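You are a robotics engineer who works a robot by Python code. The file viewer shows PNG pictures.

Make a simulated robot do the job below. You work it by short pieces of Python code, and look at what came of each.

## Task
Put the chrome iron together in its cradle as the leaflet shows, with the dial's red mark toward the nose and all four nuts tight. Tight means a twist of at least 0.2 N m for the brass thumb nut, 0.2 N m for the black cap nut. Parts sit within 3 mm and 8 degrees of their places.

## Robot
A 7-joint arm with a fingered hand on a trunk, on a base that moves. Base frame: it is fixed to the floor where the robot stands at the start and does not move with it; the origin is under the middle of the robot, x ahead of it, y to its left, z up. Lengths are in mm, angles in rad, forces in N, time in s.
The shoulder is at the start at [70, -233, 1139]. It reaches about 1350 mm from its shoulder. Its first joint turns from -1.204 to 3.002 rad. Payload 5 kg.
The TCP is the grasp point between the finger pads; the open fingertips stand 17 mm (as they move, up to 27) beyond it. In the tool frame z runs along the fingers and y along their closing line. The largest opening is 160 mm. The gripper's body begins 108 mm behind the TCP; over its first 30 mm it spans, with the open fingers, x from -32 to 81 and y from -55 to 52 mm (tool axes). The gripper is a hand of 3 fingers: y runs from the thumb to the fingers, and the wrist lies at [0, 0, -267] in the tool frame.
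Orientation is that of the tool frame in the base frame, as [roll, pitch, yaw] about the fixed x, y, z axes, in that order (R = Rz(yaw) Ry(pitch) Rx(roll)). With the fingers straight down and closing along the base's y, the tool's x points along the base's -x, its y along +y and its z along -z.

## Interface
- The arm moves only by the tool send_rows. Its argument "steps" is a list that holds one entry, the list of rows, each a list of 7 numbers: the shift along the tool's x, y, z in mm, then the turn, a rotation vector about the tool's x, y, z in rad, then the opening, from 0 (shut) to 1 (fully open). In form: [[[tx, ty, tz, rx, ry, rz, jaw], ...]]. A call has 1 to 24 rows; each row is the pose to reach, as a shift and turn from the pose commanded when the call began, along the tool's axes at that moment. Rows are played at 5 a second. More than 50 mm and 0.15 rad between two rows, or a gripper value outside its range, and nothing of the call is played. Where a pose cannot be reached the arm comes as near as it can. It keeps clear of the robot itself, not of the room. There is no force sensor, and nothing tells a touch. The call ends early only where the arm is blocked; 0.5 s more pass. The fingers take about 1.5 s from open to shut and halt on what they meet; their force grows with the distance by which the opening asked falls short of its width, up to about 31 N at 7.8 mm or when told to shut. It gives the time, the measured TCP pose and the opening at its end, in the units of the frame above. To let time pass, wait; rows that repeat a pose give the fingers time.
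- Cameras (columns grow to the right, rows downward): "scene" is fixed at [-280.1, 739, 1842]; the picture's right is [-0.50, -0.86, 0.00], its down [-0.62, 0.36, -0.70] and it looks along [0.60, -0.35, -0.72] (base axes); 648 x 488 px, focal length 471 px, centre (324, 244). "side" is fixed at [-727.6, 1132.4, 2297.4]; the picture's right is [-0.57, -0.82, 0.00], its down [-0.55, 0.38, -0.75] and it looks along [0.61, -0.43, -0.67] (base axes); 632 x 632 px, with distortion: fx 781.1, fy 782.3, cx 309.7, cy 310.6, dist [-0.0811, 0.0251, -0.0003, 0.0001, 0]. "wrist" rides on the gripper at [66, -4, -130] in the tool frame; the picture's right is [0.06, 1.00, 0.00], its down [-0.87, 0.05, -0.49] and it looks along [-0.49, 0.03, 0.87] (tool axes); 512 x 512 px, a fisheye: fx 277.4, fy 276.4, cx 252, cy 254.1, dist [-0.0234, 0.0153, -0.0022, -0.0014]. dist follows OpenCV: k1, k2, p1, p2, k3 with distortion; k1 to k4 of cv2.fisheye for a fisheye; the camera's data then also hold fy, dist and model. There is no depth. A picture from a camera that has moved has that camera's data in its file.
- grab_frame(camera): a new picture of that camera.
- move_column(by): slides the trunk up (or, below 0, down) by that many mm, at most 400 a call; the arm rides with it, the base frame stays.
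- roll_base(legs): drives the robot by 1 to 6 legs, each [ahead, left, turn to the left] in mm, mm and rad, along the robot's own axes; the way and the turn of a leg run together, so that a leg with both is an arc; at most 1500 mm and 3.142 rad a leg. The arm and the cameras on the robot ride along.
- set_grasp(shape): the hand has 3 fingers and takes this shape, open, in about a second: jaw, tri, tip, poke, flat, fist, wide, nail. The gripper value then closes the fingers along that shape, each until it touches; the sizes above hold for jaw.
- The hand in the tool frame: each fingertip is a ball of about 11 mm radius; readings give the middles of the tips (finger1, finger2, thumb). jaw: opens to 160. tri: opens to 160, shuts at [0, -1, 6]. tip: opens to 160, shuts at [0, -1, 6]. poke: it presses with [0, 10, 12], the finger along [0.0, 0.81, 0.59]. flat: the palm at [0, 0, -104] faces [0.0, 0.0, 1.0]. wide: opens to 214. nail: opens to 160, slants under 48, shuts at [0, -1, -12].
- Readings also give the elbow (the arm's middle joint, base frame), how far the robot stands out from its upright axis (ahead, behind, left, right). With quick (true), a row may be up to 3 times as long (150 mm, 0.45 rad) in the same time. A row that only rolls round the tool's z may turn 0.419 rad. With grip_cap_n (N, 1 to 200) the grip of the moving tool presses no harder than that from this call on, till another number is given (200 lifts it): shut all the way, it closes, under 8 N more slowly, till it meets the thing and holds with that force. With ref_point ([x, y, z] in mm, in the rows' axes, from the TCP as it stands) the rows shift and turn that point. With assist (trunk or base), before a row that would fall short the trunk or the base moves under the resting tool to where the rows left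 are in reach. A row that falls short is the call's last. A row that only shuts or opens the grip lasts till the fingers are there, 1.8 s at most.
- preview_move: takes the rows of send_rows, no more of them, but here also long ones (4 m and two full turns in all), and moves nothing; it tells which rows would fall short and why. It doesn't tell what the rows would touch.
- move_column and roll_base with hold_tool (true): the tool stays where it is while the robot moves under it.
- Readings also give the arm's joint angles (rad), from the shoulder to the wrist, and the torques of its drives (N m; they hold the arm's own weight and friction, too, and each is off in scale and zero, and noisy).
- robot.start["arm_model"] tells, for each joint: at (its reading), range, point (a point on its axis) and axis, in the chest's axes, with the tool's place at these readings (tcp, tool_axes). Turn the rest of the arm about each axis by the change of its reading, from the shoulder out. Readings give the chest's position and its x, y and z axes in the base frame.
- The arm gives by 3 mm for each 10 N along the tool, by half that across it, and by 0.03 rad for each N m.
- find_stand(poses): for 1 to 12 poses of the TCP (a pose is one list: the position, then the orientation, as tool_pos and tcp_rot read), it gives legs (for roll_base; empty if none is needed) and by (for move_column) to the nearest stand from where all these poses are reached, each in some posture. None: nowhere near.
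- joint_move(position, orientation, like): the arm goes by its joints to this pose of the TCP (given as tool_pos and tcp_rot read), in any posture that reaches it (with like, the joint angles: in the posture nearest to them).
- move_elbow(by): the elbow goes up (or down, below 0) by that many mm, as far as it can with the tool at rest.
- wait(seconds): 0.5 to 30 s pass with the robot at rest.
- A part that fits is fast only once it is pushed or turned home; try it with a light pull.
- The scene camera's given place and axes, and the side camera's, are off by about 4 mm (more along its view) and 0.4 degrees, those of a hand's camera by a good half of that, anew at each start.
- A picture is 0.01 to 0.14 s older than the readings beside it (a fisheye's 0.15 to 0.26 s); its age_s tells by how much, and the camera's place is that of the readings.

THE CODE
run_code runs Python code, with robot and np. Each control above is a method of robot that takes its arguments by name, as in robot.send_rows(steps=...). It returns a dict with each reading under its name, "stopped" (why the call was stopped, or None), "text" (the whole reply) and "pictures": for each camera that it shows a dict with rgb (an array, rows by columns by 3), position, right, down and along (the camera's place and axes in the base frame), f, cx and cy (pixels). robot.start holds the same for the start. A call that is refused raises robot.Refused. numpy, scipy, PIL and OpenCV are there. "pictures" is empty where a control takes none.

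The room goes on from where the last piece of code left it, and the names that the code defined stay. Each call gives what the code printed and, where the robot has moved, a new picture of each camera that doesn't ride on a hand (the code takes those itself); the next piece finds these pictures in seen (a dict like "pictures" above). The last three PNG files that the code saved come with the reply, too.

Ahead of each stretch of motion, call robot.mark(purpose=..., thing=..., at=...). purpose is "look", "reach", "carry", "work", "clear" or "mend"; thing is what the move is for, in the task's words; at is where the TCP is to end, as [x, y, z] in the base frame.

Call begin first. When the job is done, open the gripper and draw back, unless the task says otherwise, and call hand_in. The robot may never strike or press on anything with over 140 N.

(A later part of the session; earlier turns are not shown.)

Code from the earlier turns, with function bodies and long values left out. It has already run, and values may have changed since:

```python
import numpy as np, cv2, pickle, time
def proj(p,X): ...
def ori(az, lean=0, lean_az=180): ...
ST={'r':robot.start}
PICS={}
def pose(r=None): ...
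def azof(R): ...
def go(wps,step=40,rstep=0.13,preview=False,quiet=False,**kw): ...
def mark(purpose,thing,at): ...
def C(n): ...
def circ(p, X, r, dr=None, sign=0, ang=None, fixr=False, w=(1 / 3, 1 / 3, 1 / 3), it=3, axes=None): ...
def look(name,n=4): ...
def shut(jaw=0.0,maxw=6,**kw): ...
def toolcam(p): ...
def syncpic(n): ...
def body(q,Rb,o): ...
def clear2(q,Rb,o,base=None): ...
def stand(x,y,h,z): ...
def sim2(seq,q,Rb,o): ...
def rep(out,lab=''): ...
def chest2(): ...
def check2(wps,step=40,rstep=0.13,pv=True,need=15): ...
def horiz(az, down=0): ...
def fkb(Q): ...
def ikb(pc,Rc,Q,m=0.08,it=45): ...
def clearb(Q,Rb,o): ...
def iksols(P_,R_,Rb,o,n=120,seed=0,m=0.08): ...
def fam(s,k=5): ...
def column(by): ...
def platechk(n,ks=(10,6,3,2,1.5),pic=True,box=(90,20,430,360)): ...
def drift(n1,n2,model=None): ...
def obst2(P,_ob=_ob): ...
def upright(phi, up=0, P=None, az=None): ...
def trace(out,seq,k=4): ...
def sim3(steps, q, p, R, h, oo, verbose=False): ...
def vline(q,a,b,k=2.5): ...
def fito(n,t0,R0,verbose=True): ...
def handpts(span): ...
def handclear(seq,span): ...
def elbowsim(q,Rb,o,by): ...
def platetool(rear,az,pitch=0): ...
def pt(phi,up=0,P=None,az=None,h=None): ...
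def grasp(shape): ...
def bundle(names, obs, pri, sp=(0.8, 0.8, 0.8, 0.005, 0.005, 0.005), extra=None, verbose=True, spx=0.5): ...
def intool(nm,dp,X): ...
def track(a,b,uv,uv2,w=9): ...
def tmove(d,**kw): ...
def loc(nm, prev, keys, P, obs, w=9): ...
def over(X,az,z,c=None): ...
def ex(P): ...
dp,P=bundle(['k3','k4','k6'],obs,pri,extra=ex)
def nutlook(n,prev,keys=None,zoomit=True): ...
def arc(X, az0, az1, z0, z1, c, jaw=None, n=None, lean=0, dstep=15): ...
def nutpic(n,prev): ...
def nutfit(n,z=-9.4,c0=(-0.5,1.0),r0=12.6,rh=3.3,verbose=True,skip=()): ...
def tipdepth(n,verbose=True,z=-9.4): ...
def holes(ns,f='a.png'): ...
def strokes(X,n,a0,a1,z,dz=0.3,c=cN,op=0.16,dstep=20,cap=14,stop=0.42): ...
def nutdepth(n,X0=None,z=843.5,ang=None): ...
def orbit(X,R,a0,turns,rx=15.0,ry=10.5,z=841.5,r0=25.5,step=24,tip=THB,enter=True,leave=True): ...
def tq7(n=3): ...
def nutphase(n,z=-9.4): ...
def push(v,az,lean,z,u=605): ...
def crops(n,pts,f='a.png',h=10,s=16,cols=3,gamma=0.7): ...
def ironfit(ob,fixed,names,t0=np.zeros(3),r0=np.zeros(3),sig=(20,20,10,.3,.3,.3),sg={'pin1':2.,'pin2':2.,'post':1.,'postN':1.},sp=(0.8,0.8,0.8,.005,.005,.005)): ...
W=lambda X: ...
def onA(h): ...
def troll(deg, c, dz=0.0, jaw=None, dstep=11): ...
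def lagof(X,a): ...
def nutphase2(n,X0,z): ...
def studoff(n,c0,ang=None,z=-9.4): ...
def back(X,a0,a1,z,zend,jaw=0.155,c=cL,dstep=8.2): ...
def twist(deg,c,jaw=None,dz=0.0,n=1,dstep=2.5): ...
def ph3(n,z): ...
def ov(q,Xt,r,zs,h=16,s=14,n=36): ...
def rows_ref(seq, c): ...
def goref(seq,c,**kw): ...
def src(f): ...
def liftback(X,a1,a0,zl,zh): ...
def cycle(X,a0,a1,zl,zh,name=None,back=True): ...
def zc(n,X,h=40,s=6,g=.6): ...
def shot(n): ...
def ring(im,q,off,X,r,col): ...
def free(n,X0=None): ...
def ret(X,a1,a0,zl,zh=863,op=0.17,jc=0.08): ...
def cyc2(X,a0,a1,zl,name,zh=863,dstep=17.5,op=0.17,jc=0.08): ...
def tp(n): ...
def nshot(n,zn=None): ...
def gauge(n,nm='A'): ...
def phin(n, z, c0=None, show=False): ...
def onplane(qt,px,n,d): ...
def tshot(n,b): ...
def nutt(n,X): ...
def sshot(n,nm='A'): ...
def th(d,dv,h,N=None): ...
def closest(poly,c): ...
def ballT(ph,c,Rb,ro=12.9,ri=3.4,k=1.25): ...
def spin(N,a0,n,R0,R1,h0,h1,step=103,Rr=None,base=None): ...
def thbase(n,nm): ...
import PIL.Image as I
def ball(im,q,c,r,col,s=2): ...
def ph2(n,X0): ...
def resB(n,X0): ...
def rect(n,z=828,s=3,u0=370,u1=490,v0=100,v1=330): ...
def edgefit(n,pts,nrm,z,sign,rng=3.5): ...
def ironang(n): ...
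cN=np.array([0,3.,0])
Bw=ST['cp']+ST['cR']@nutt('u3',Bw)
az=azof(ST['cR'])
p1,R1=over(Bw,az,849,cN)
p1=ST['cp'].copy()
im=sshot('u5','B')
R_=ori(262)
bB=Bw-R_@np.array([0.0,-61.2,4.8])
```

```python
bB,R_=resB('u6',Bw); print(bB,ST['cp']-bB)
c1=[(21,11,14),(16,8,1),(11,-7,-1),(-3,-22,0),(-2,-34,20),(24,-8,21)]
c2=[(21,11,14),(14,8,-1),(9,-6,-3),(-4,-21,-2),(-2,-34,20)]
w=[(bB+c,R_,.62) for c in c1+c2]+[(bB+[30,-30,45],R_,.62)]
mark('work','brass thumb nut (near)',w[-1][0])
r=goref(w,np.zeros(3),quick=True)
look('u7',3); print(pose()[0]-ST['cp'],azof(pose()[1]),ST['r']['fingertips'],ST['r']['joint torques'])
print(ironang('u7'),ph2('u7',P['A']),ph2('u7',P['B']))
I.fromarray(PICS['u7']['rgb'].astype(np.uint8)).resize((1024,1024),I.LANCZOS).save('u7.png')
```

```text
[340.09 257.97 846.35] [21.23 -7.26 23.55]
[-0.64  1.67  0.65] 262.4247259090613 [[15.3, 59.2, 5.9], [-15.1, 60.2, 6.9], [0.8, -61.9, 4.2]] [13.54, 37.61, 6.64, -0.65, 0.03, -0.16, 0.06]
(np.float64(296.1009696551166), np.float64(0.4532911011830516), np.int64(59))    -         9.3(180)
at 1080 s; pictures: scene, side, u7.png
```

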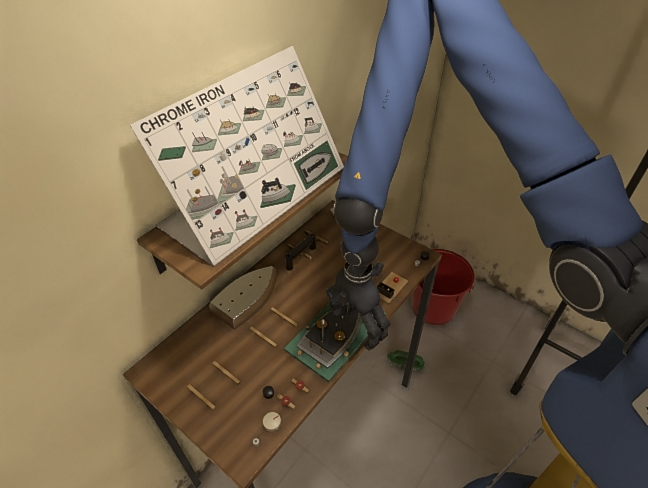

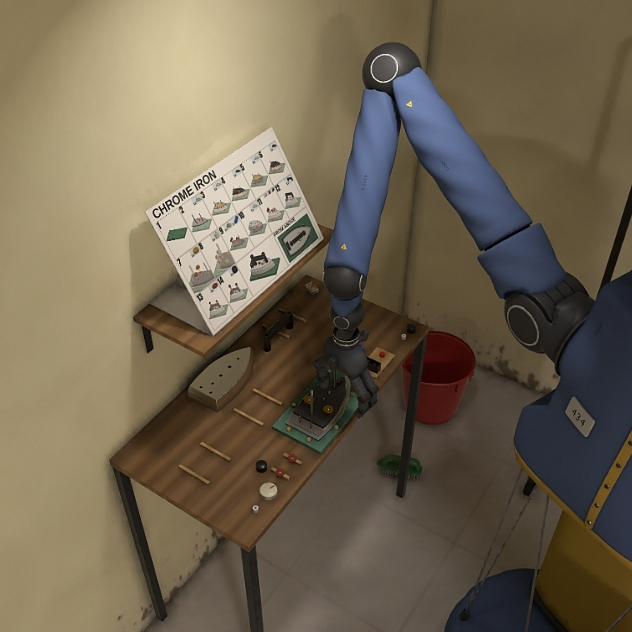

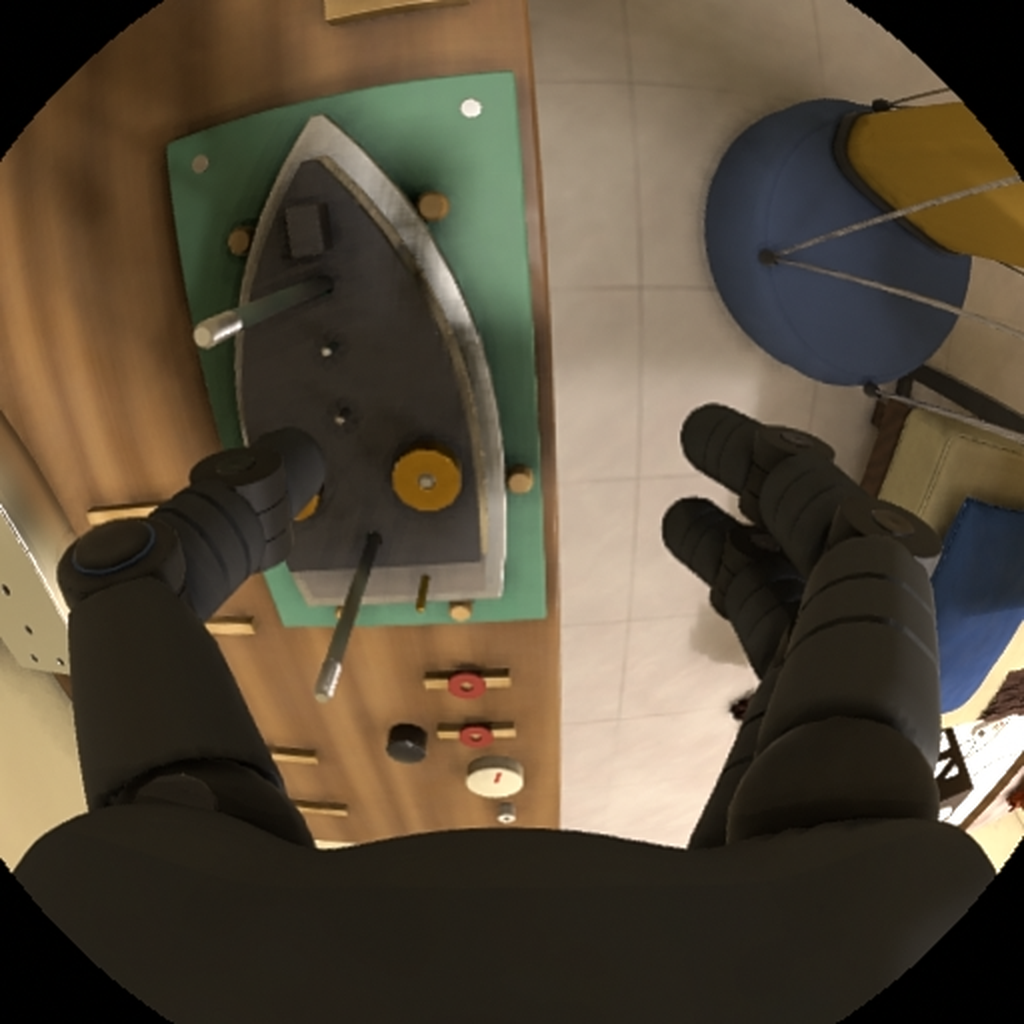

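```python
im=PICS['L5']['rgb'].astype(np.uint8)
I.fromarray(im).resize((1280,1280),I.LANCZOS).save('L5.png')
print([k for k in PICS if k.startswith('L')])
```

```text
['L1', 'L2', 'L3', 'L4', 'L5', 'L6', 'L7', 'L7b', 'L4c', 'L5c', 'L6c', 'L7c']
at 1080 s; pictures: L5.png
```

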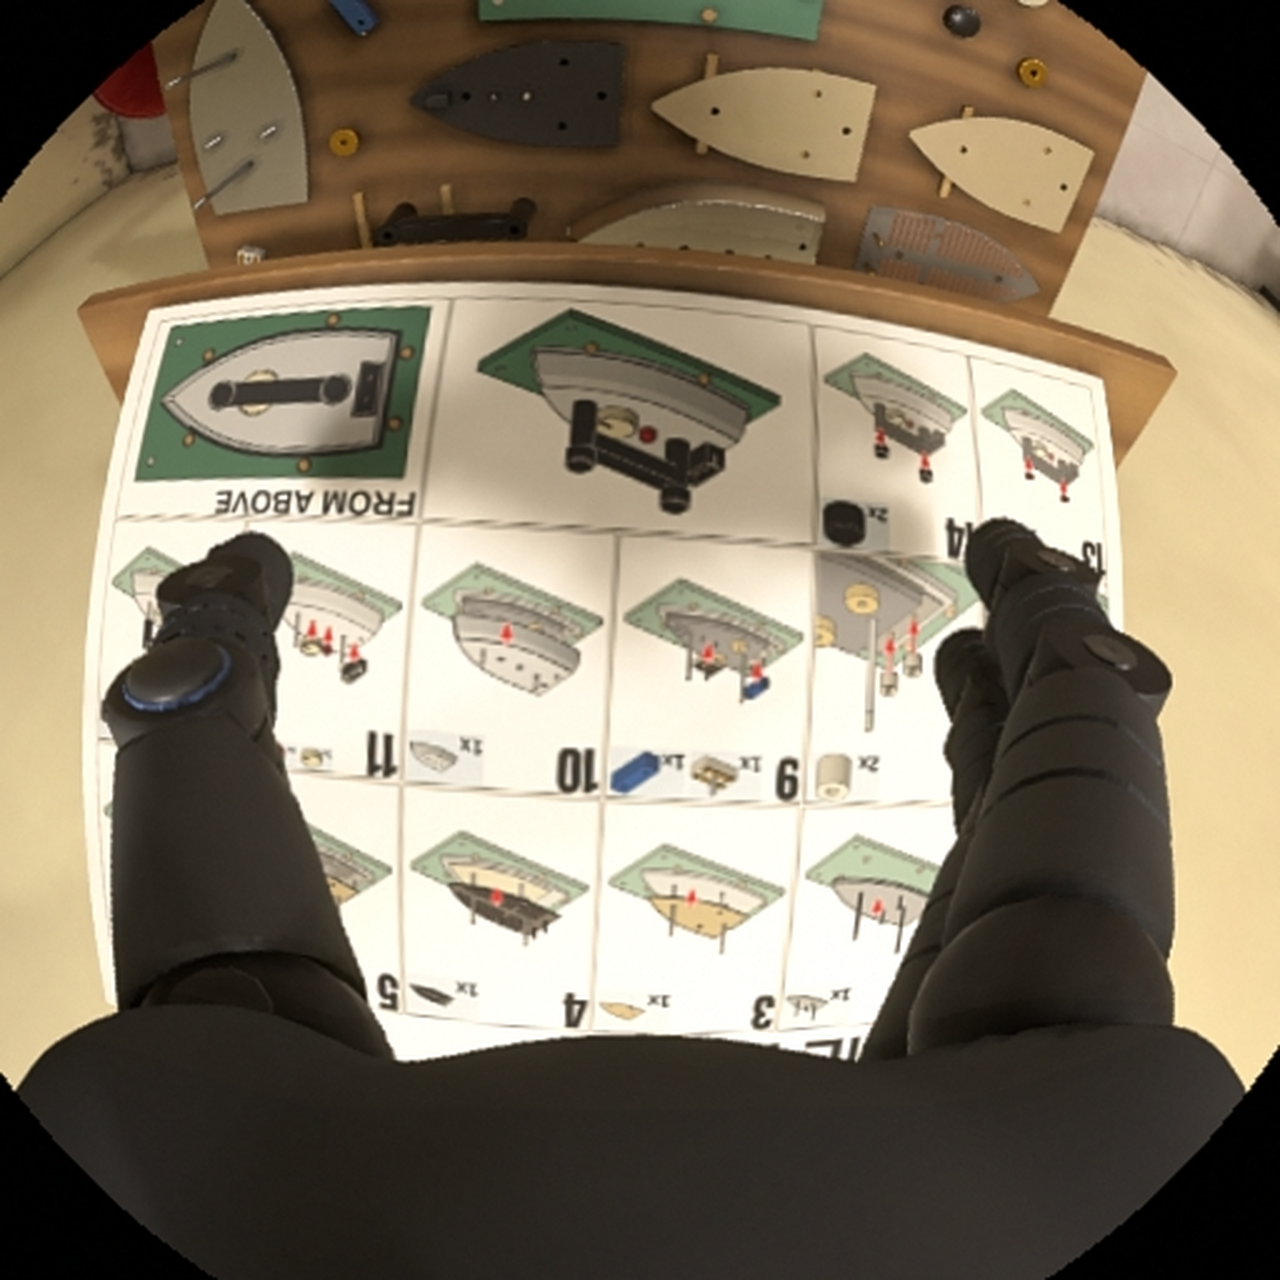

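```python
im=I.fromarray(PICS['L5']['rgb'].astype(np.uint8))
a=im.crop((235,210,405,330)).rotate(180).resize((1360,960),I.LANCZOS); a.save('a.png')
b=im.crop((40,110,330,320)).rotate(180).resize((1450,1050),I.LANCZOS); b.save('b.png')
# best views of the spacers, block, thermostat
def best(X,k=4,mind=0):
    o=[]
    for n,p in PICS.items():
        if 'tp' not in p or p.get('model')!=PICS['u7']['model']: continue
        try: q=C(n)
        except Exception: continue
        u=np.ravel(proj(q,np.array(X,float))); d=np.array(X)-q['position']
        if d@q['along']>0 and 30<u[0]<480 and 20<u[1]<400 and np.hypot(*(u-256))<235: o.append((np.linalg.norm(d),n,u.round(0)))
    return sorted(o,key=lambda x:x[0])[:k]
for X in [(385,-111.7,810),(391,560.3,810),(475,0,811),(705,-143,812)]: print(X,[(round(d),n,u.tolist()) for d,n,u in best(X,8)])
```

```text
(385, -111.7, 810) [(191, 'g9', [406.0, 170.0]), (210, 'h11', [111.0, 211.0]), (233, 'h1', [60.0, 298.0]), (238, 'h2', [65.0, 292.0]), (241, 'h0', [68.0, 287.0]), (260, 'g7', [450.0, 313.0]), (260, 'g8', [450.0, 313.0]), (261, 'g3', [39.0, 290.0])]
(391, 560.3, 810) [(137, 'k1', [394.0, 132.0]), (154, 'k2', [377.0, 128.0]), (166, 'k0', [359.0, 124.0]), (238, 'n1', [458.0, 319.0]), (238, 'M2', [474.0, 259.0]), (239, 'n2', [456.0, 319.0]), (239, 'M3', [472.0, 256.0]), (244, 'M10', [451.0, 313.0])]
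(475, 0, 811) [(155, 'h1', [133.0, 125.0]), (163, 'h2', [139.0, 125.0]), (168, 'h0', [143.0, 122.0]), (172, 'h11', [290.0, 97.0]), (185, 'A6', [442.0, 118.0]), (186, 'A5', [443.0, 118.0]), (190, 'g6', [347.0, 381.0]), (202, 'A2', [421.0, 115.0])]
(705, -143, 812) [(152, 'k26', [75.0, 191.0]), (166, 'k27', [90.0, 183.0]), (169, 'k25', [53.0, 222.0]), (214, 'h7', [451.0, 347.0]), (251, 'A8', [67.0, 159.0]), (256, 'A3', [209.0, 389.0]), (257, 'A4', [210.0, 390.0]), (258, 'h1', [455.0, 318.0])]
at 1080 s; pictures: a.png, b.png
```

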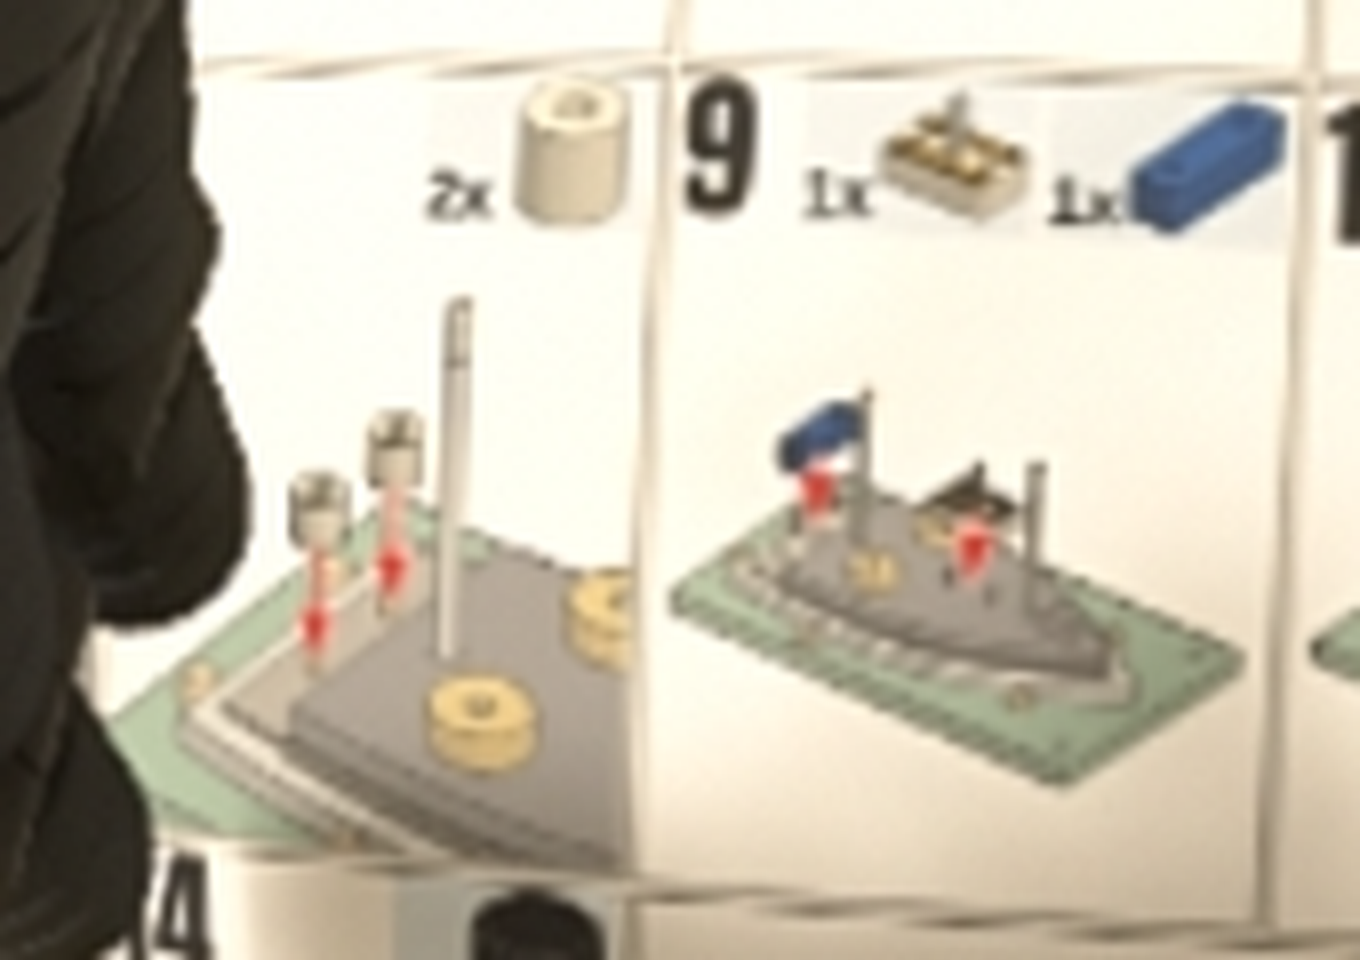

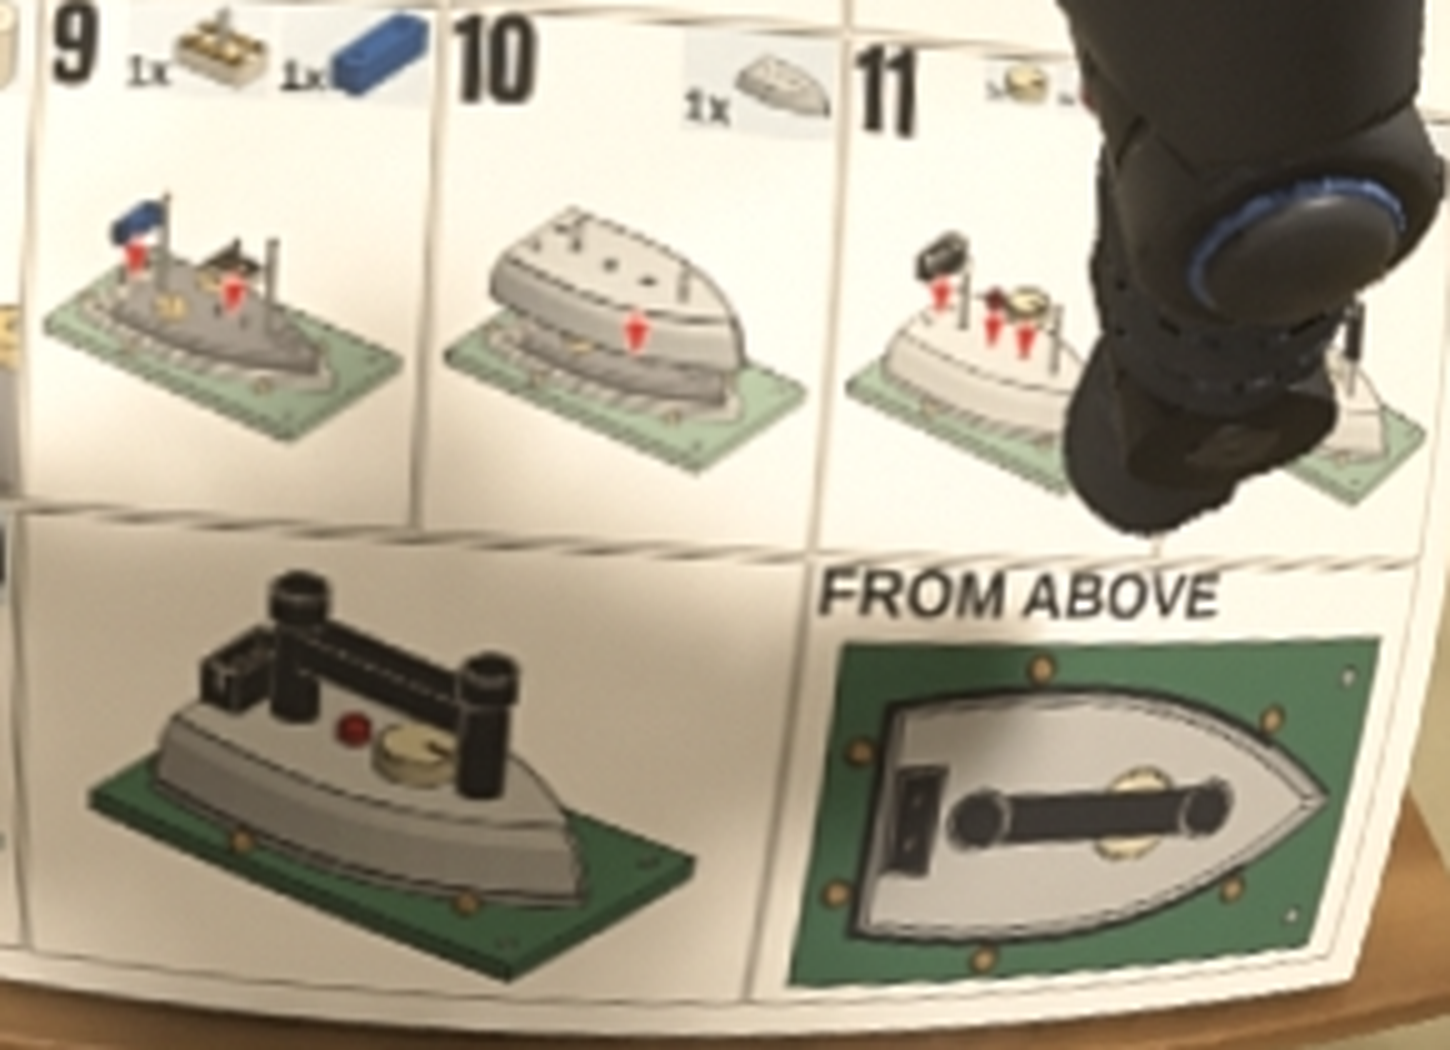

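```python
ims=[]
for n,X in [('k1',(391,560.3,806)),('g9',(385,-111.7,806)),('h11',(385,-111.7,806)),('g7',(385,-111.7,806)),('k26',(705,-143,812)),('k27',(705,-143,812)),('h7',(705,-143,812)),('A3',(705,-143,812))]:
    im,_=zc(n,np.array(X,float),h=36,s=5,g=.8); cv2.putText(im,n,(5,20),0,0.7,(255,255,0),2); ims.append(im); print(n,C(n)['position'].round(0))
I.fromarray(np.vstack([np.hstack(ims[:4]),np.hstack(ims[4:])])).save('a.png')
```

```text
k1 [415. 498. 930.]
g9 [ 485. -162.  965.]
h11 [456. -14. 982.]
g7 [540.  32. 961.]
k26 [ 621. -186.  931.]
k27 [ 620. -187.  947.]
h7 [ 570. -253.  937.]
A3 [ 489. -114.  946.]
at 1080 s; pictures: a.png
```

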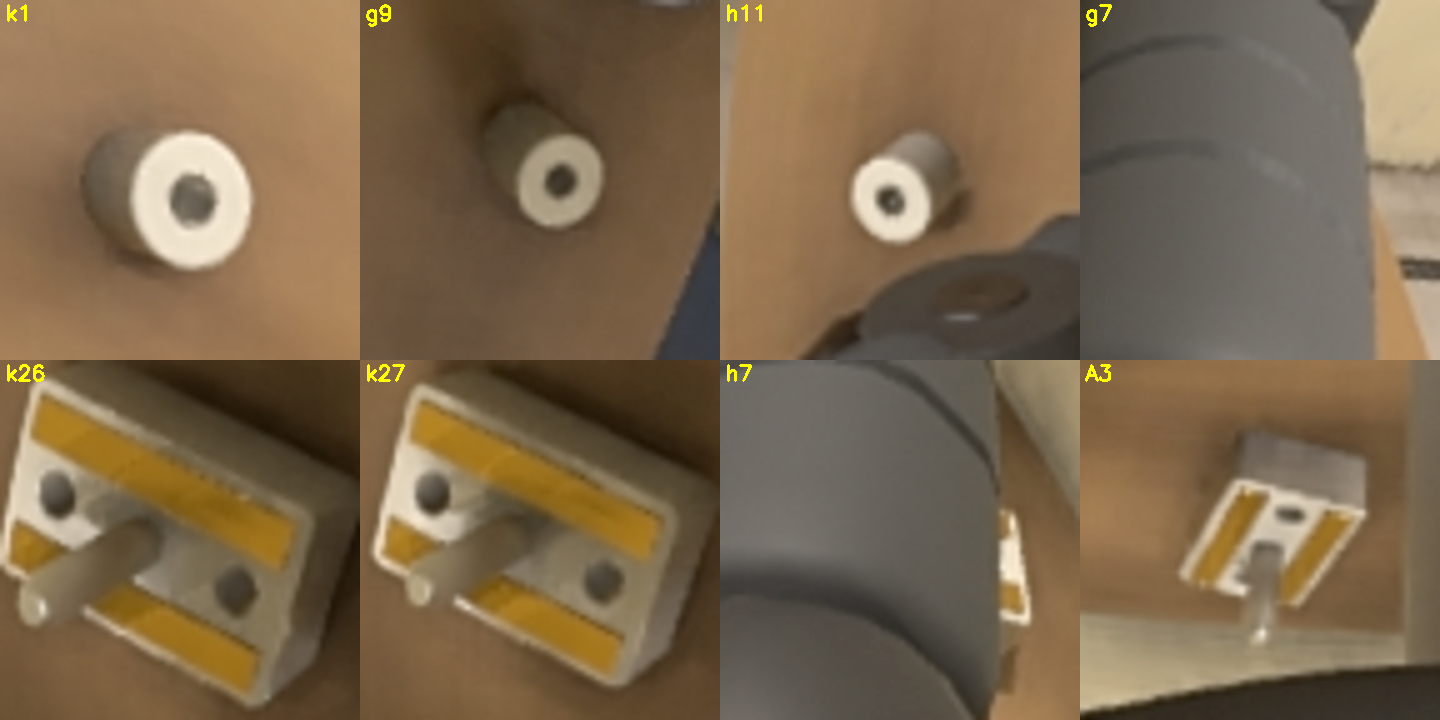

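```python
syncpic('u7'); SP2=np.array([385,-111.7,812.]); cS=np.array([0,4.,0])
p1,R1=over(SP2,242,850,cS)
w0=[(np.r_[378,226,950],ori(260),.62)]
w=[(np.r_[382,130,950],ori(255),.5),(np.r_[385,-60,900],ori(245),.2),(p1,R1,.16)]
print(check2(w0+w+[(p1-[0,0,50],R1,.16)]))
mark('reach','white ceramic spacer',p1-[0,0,49])
go(w0,quiet=True); grasp('nail'); go(w,quiet=True)
look('v0',3); print(pose()[0]-ST['cp'],azof(pose()[1]),ST['r']['fingertips'],ST['r']['opening'],ST['r']['joint angles'])
I.fromarray(PICS['v0']['rgb'].astype(np.uint8)).resize((1024,1024),I.LANCZOS).save('v0.png')
```

```text
sim q [ 0.4   2.23 -1.86  2.24 -0.16 -0.05 -0.1 ] elb [ 342. -166. 1581.] err 0.0 {'parts': 78} margin 0.02 j4
14 rows: every row is in reach
True
[[15.2, 89.9, 5.8], [-15.6, 88.7, 7.3], [-0.1, -90.9, 5.2]] 158.1
[ 0.21 -1.38  0.3 ] 241.79824528435165 [[14.4, 22.8, -10.7], [-15.3, 22.7, -10.5], [-0.3, -24.2, -12.9]] 24.7 [0.36, 2.328, -1.808, 2.278, -0.185, 0.0, -0.091]
at 1085 s; pictures: scene, side, v0.png
```

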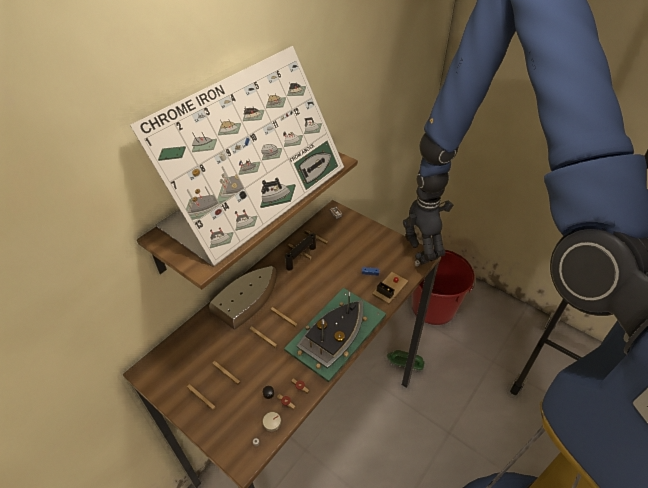

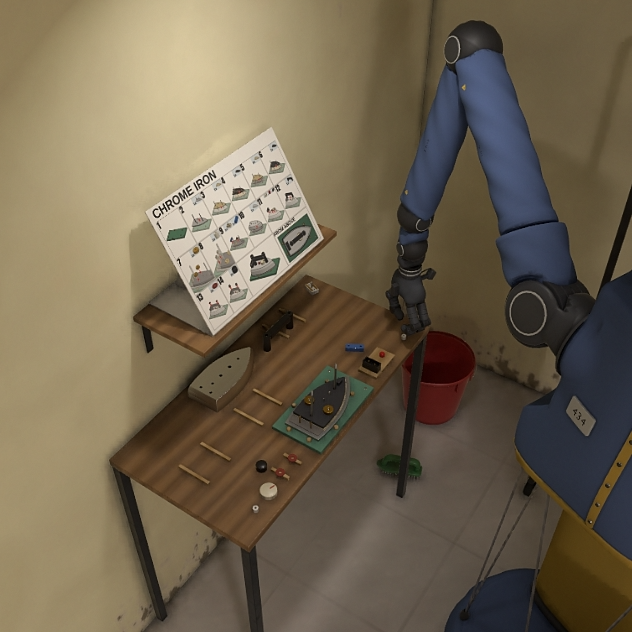

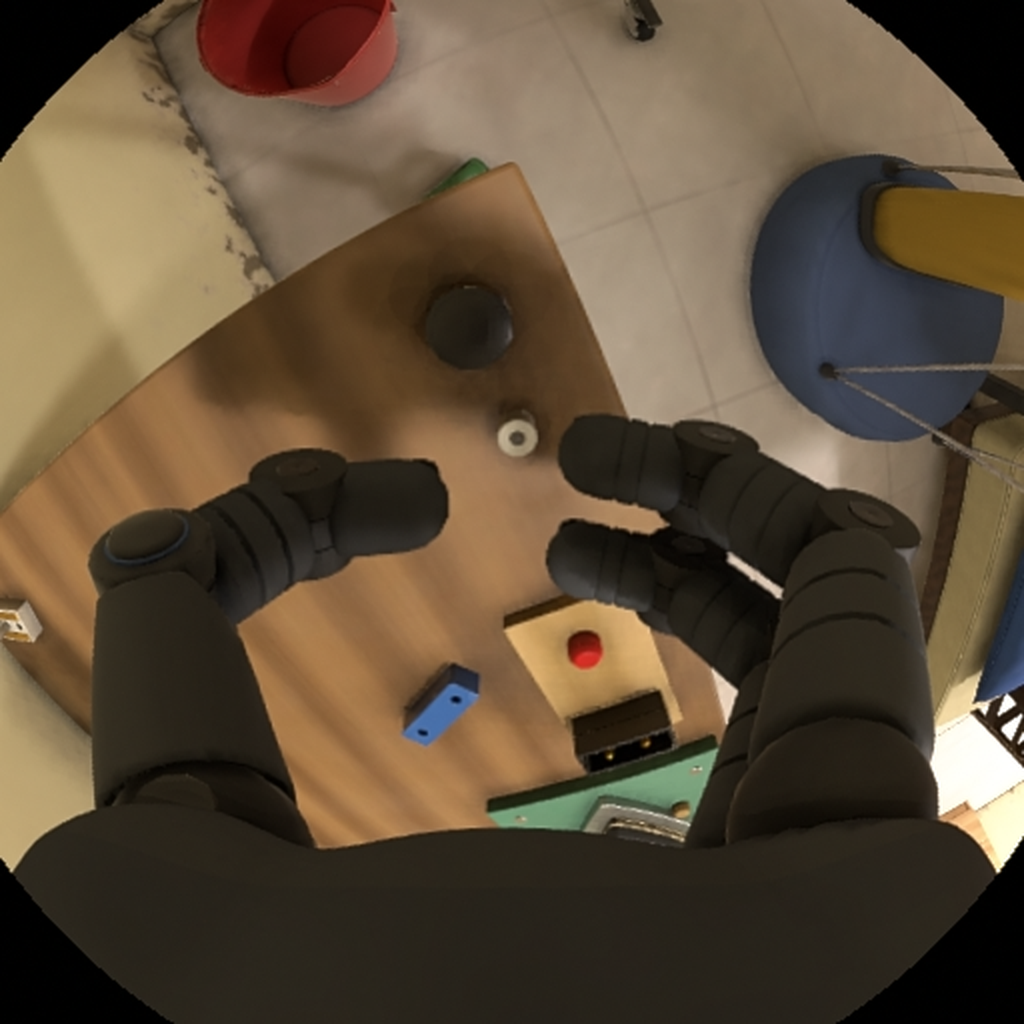

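```python
for z in [810,812,814]:
    print(z,[ (lambda o:(o[0][:2].round(1).tolist(),round(o[1],2)))(circ(C(n),np.r_[385,-111.7,z],6.7,dr=3.5,sign=-1,it=6)) for n in ['v0','g9','h11']])
for z in [810,812,814]:
    print(z,[ (lambda o:(o[0][:2].round(1).tolist(),round(o[1],2)))(circ(C(n),np.r_[391,560.3,z],6.7,dr=3.5,sign=-1,it=6)) for n in ['k0','k1','k2']])
a=zc('v0',np.r_[385,-111.7,806],h=60,s=8,g=.5)[0]; I.fromarray(a).save('a.png')
```

```text
810 [([384.5, -110.8], np.float64(6.52)), ([384.7, -113.4], np.float64(6.48)), ([385.5, -112.9], np.float64(6.57))]
812 [([384.2, -111.6], np.float64(6.44)), ([386.0, -114.0], np.float64(6.4)), ([386.4, -111.7], np.float64(6.5))]
814 [([383.9, -112.3], np.float64(6.36)), ([387.3, -114.7], np.float64(6.31)), ([387.2, -110.6], np.float64(6.42))]
810 [([392.4, 559.7], np.float64(6.52)), ([392.7, 560.4], np.float64(6.5)), ([392.0, 560.4], np.float64(6.47))]
812 [([392.6, 558.9], np.float64(6.43)), ([393.1, 559.4], np.float64(6.39)), ([392.3, 559.5], np.float64(6.38))]
814 [([392.9, 558.2], np.float64(6.35)), ([393.5, 558.3], np.float64(6.28)), ([392.6, 558.6], np.float64(6.29))]
at 1085 s; pictures: a.png
```

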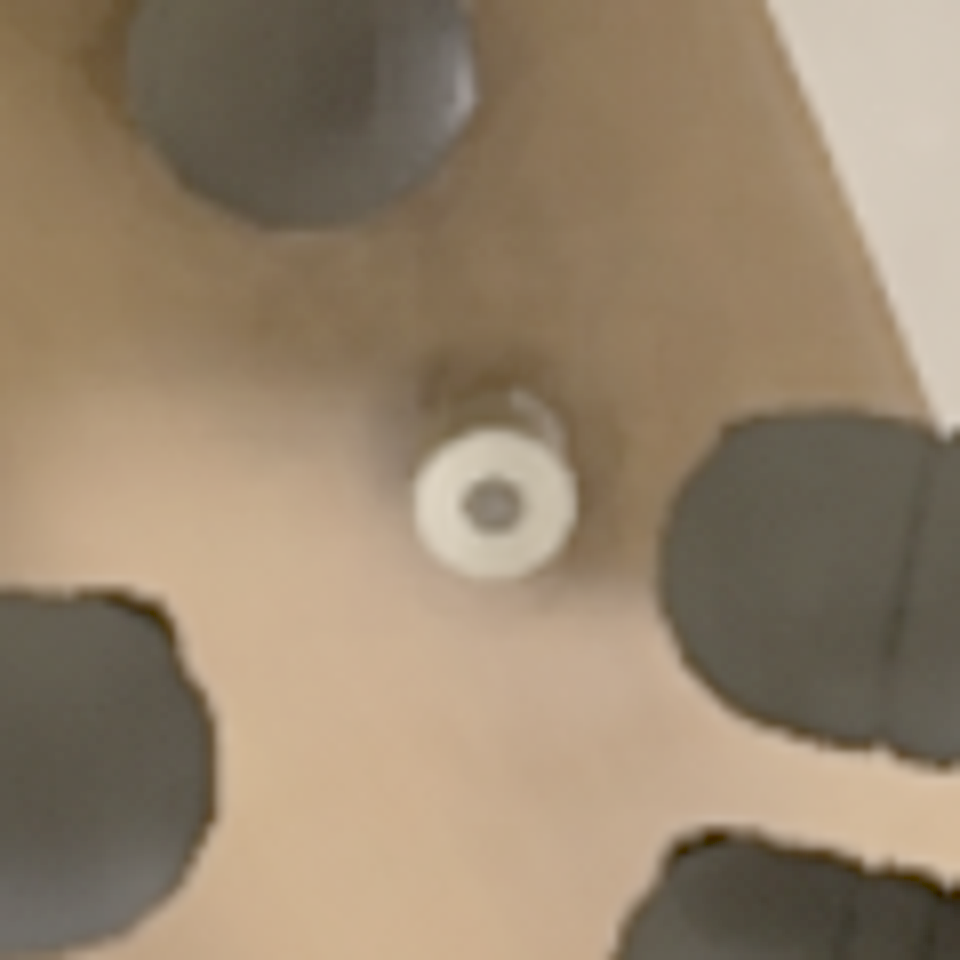

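```python
syncpic('v0'); SP2=np.array([384.2,-111.5,812.]); cS=np.array([-0.4,4.3,0]); az=azof(ST['cR'])
p1,R1=over(SP2,az,800.3,cS)
go([(np.r_[p1[:2],815],R1,.16),(np.r_[p1[:2],805],R1,.16),(p1,R1,.16)],quiet=True)
look('v1',2); print(pose()[0]-ST['cp'],ST['r']['fingertips'],ST['r']['joint torques'])
def spt(n,z=-11.5,c0=(0,4.3),r=6.4):
    qt=toolcam(PICS[n]); Y,r2,e=circ(qt,[c0[0],c0[1],z],r,dr=3,sign=-1,it=6); H,r3,e3=circ(qt,Y,2.45,dr=1.3,sign=1,it=5); print(n,'outer',Y.round(2),round(r2,2),'hole',H.round(2),round(r3,2)); return H
spt('v1')
a=zc('v1',np.r_[385,-111.7,806],h=60,s=8,g=.5)[0]; I.fromarray(a).save('a.png')
```

```text
[-1.38  0.15  0.6 ] [[14.4, 22.8, -10.7], [-15.3, 22.7, -10.5], [-0.3, -24.2, -12.9]] [-8.73, 39.31, 2.36, -1.78, 0.02, 0.05, 0.2]
v1 outer [  1.02   2.22 -11.5 ] 6.32 hole [  0.96   2.03 -11.5 ] 2.53
at 1087 s; pictures: scene, side, a.png
```

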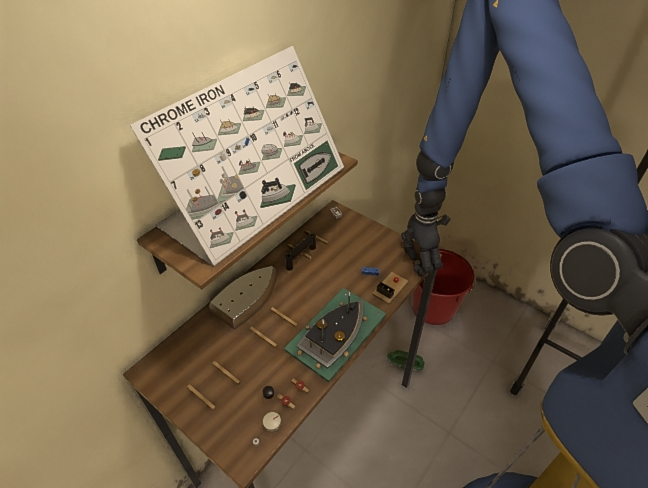

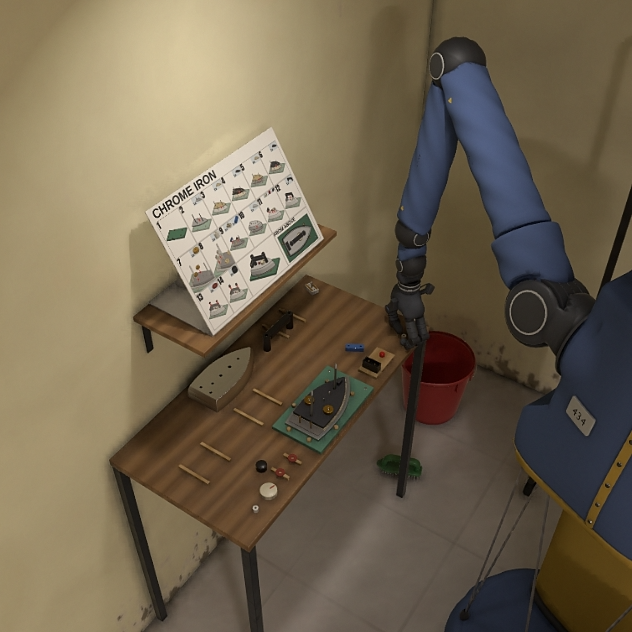

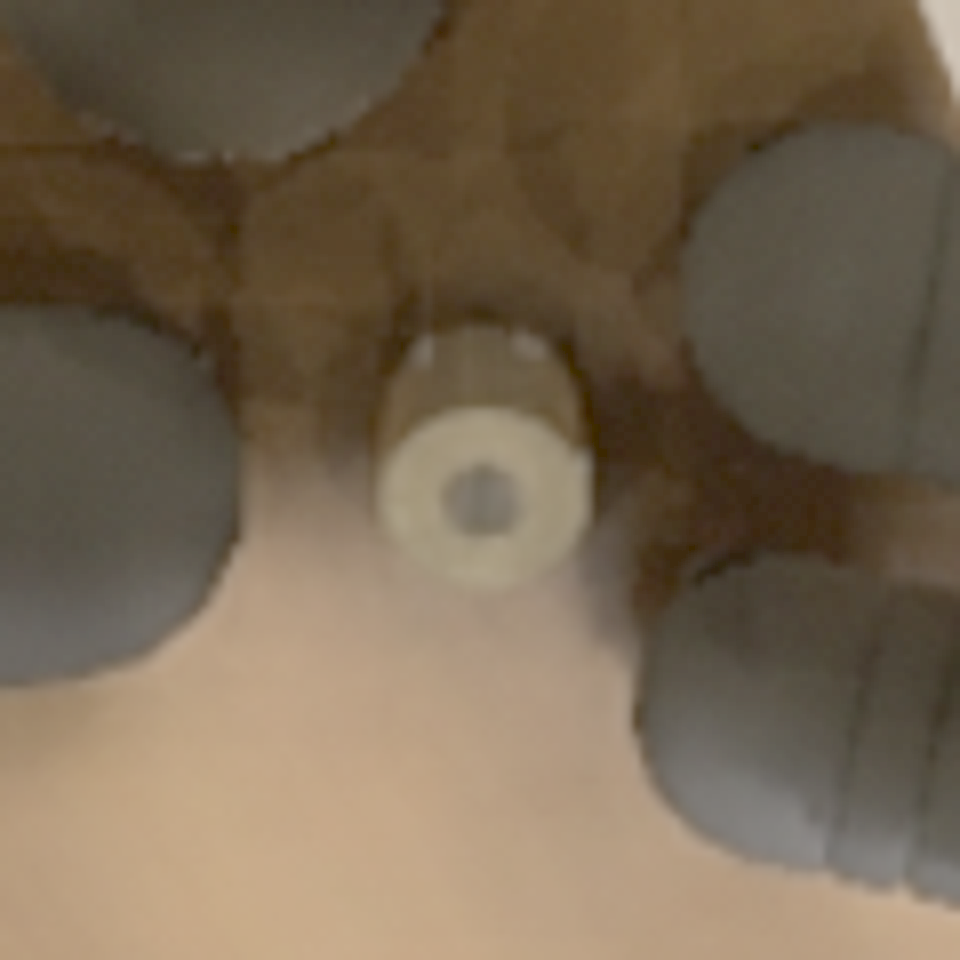

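```python
R1=ST['cR']; p1=ST['cp']+R1@np.array([0.3,-1.8,1.7])
go([(p1,R1,.16)],quiet=True); print(pose()[0]-ST['cp'],ST['r']['fingertips'],ST['r']['joint torques'])
shut(0.,grip_cap_n=5)
look('v2',2); spt('v2',-11)
mark('carry','white ceramic spacer',np.r_[442,309.4,840])
go([(p1+[0,0,8],R1,0.),(p1+[0,0,16],R1,0.),(p1+[0,0,30],R1,0.)],quiet=True)
look('v3',2); spt('v3',-11); print(ST['r']['fingertips'])
def zt(n,X=(0,3,-8),h=50,s=8,g=.55):
    qt=toolcam(PICS[n]); u=np.ravel(proj(qt,np.array(X,float))); x0,y0=int(round(u[0]))-h,int(round(u[1]))-h
    im=np.array(I.fromarray(PICS[n]['rgb'].astype(np.uint8)).crop((x0,y0,x0+2*h,y0+2*h)).resize((2*h*s,2*h*s),I.BICUBIC)); im=np.ascontiguousarray((255*(im/255.)**g).astype(np.uint8)); cv2.putText(im,n,(5,20),0,0.7,(255,255,0),2); return im
I.fromarray(np.hstack([zt('v2',s=7),zt('v3',s=7)])).save('a.png')
```

```text
[-0.63 -0.55  0.2 ] [[14.4, 22.8, -10.7], [-15.3, 22.7, -10.5], [-0.3, -24.2, -12.9]] [-8.46, 40.55, 2.35, -1.51, 0.02, -0.07, 0.17]
   shut [0.0, 0.0] [[15.3, 5.9, -11.9], [-15.3, 4.8, -12.9], [0.0, -11.2, -14.2]] tq [-8.8, 39.66, 2.37, -2.06, 0.02, -0.13, 0.1]
v2 outer [  0.41   5.8  -11.  ] 2.73 hole [  0.48   5.18 -11.  ] 0.57
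v3 outer [ -0.86   5.16 -11.  ] 3.86 hole [ -0.39   8.34 -11.  ] 3.65
[[15.0, 5.5, -11.7], [-15.3, 4.9, -12.2], [0.0, -11.2, -14.2]]
at 1092 s; pictures: scene, side, a.png
```

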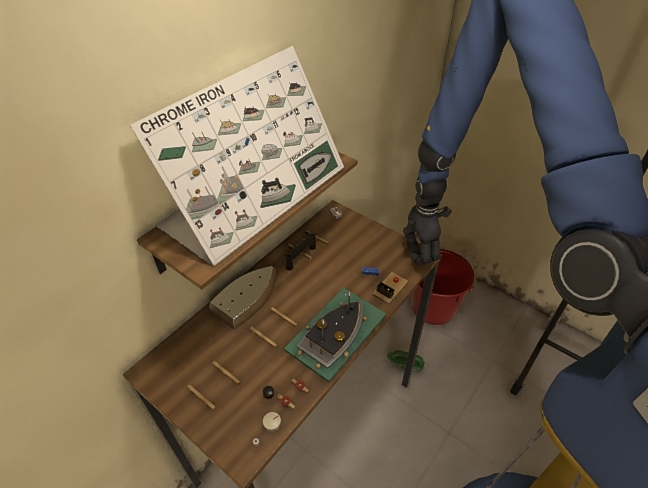

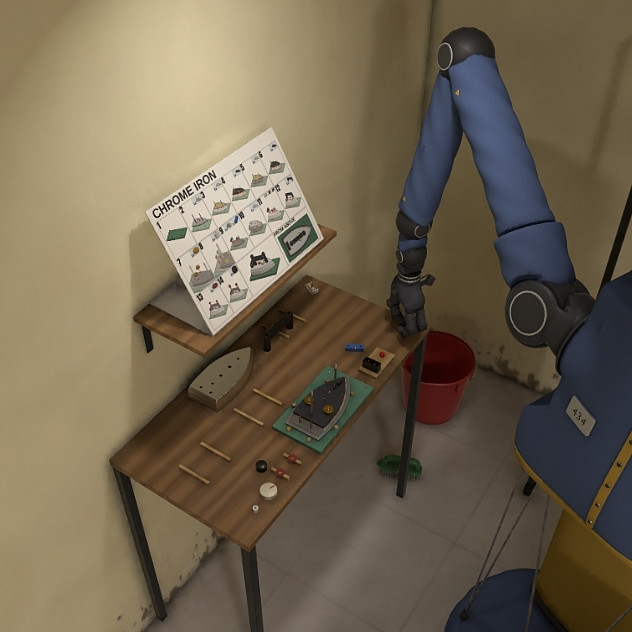

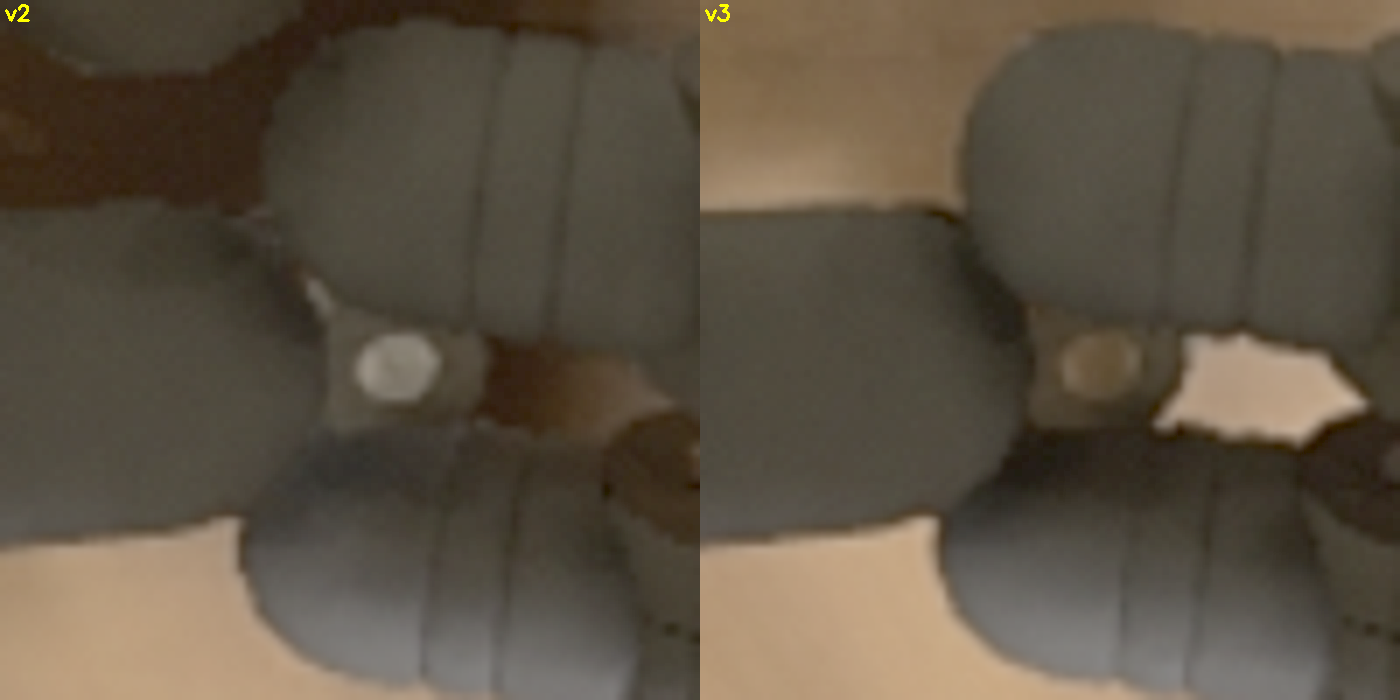

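```python
def hole(n,z=-10.6,c0=(0.2,5.8),sign=-1):
    qt=toolcam(PICS[n]); H,r3,e3=circ(qt,[c0[0],c0[1],z],2.5,dr=1.3,sign=sign,it=6); return H.round(2),round(r3,2)
print(hole('v2'),hole('v3'))
syncpic('v3'); cS=np.array([0.1,5.8,0]); post=P['post'].copy()
p1,R1=over(post,198,855,cS+[0,-26,0])
w=[(np.r_[392,-40,900],ori(236),0.),(np.r_[410,120,948],ori(218),0.),(np.r_[p1[0]-3,p1[1]-20,948],ori(199),0.),(np.r_[p1[:2],925],R1,0.),(p1,R1,0.)]
print(check2(w))
mark('carry','white ceramic spacer',np.r_[post[:2],838])
go(w,quiet=True)
look('v4',4); print(pose()[0]-ST['cp'],azof(pose()[1]),ST['r']['fingertips'],ST['r']['joint angles'])
im=cv2.resize(PICS['v4']['rgb'].astype(np.uint8),(1024,1024),interpolation=cv2.INTER_CUBIC); I.fromarray((255*(im/255.)**.7).astype(np.uint8)).save('v4.png')
```

```text
(array([  0.19,   5.83, -10.6 ]), np.float64(2.74)) (array([  0.34,   6.04, -10.6 ]), np.float64(2.78))
sim q [-0.34  2.1  -0.36  2.25 -0.7  -0.    1.51] elb [ 468.   54. 1540.] err 0.0 {'shelf': 78, 'studs': 33, 'leaflet': 79} margin 0.08 j4
16 rows: every row is in reach
True
[ 0.9   0.36 -3.1 ] 198.0815655158698 [[15.2, 2.7, -12.4], [-15.1, 3.6, -11.8], [0.0, -9.4, -14.1]] [-0.318, 2.075, -0.363, 2.253, -0.733, -0.024, 1.504]
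at 1097 s; pictures: scene, side, v4.png
```

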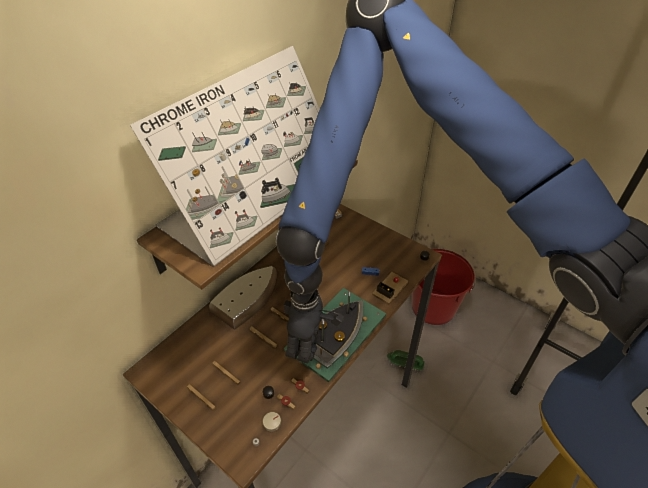

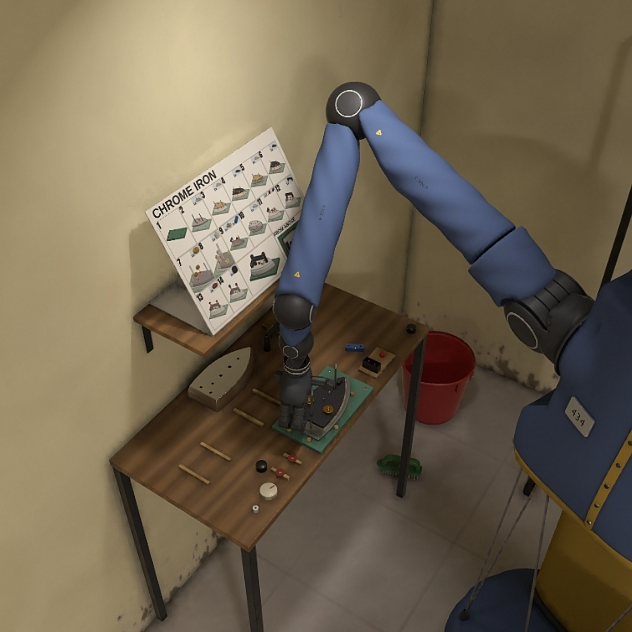

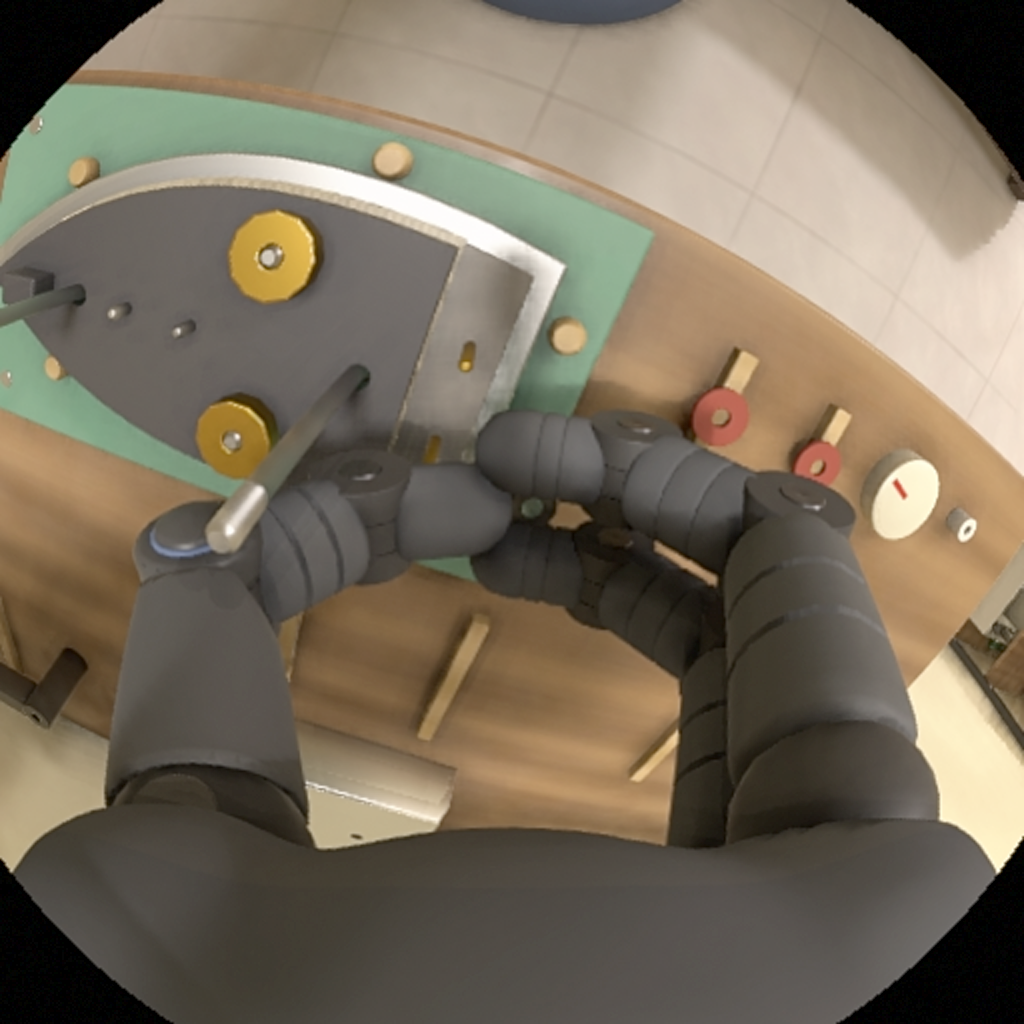

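```python
print(hole('v4',c0=(0.2,7.5)))
I.fromarray(np.hstack([zt('v4',X=(0,7,-8),h=25,s=14,g=.4),zt('v4',X=(22,-12,10),h=50,s=7,g=.7)])).save('a.png')
print(P['post'],P['postN'],ph2('v4',P['A']),ph2('v4',P['B']),ironang('v4'))
```

```text
(array([  0.6 ,   7.92, -10.6 ]), np.float64(2.66))
[441.99 309.43 844.67] [410.15 309.3  844.67]  14.6(162)   8.8(180) (np.float64(297.078934911693), np.float64(0.33522572660842453), np.int64(40))
at 1097 s; pictures: a.png
```

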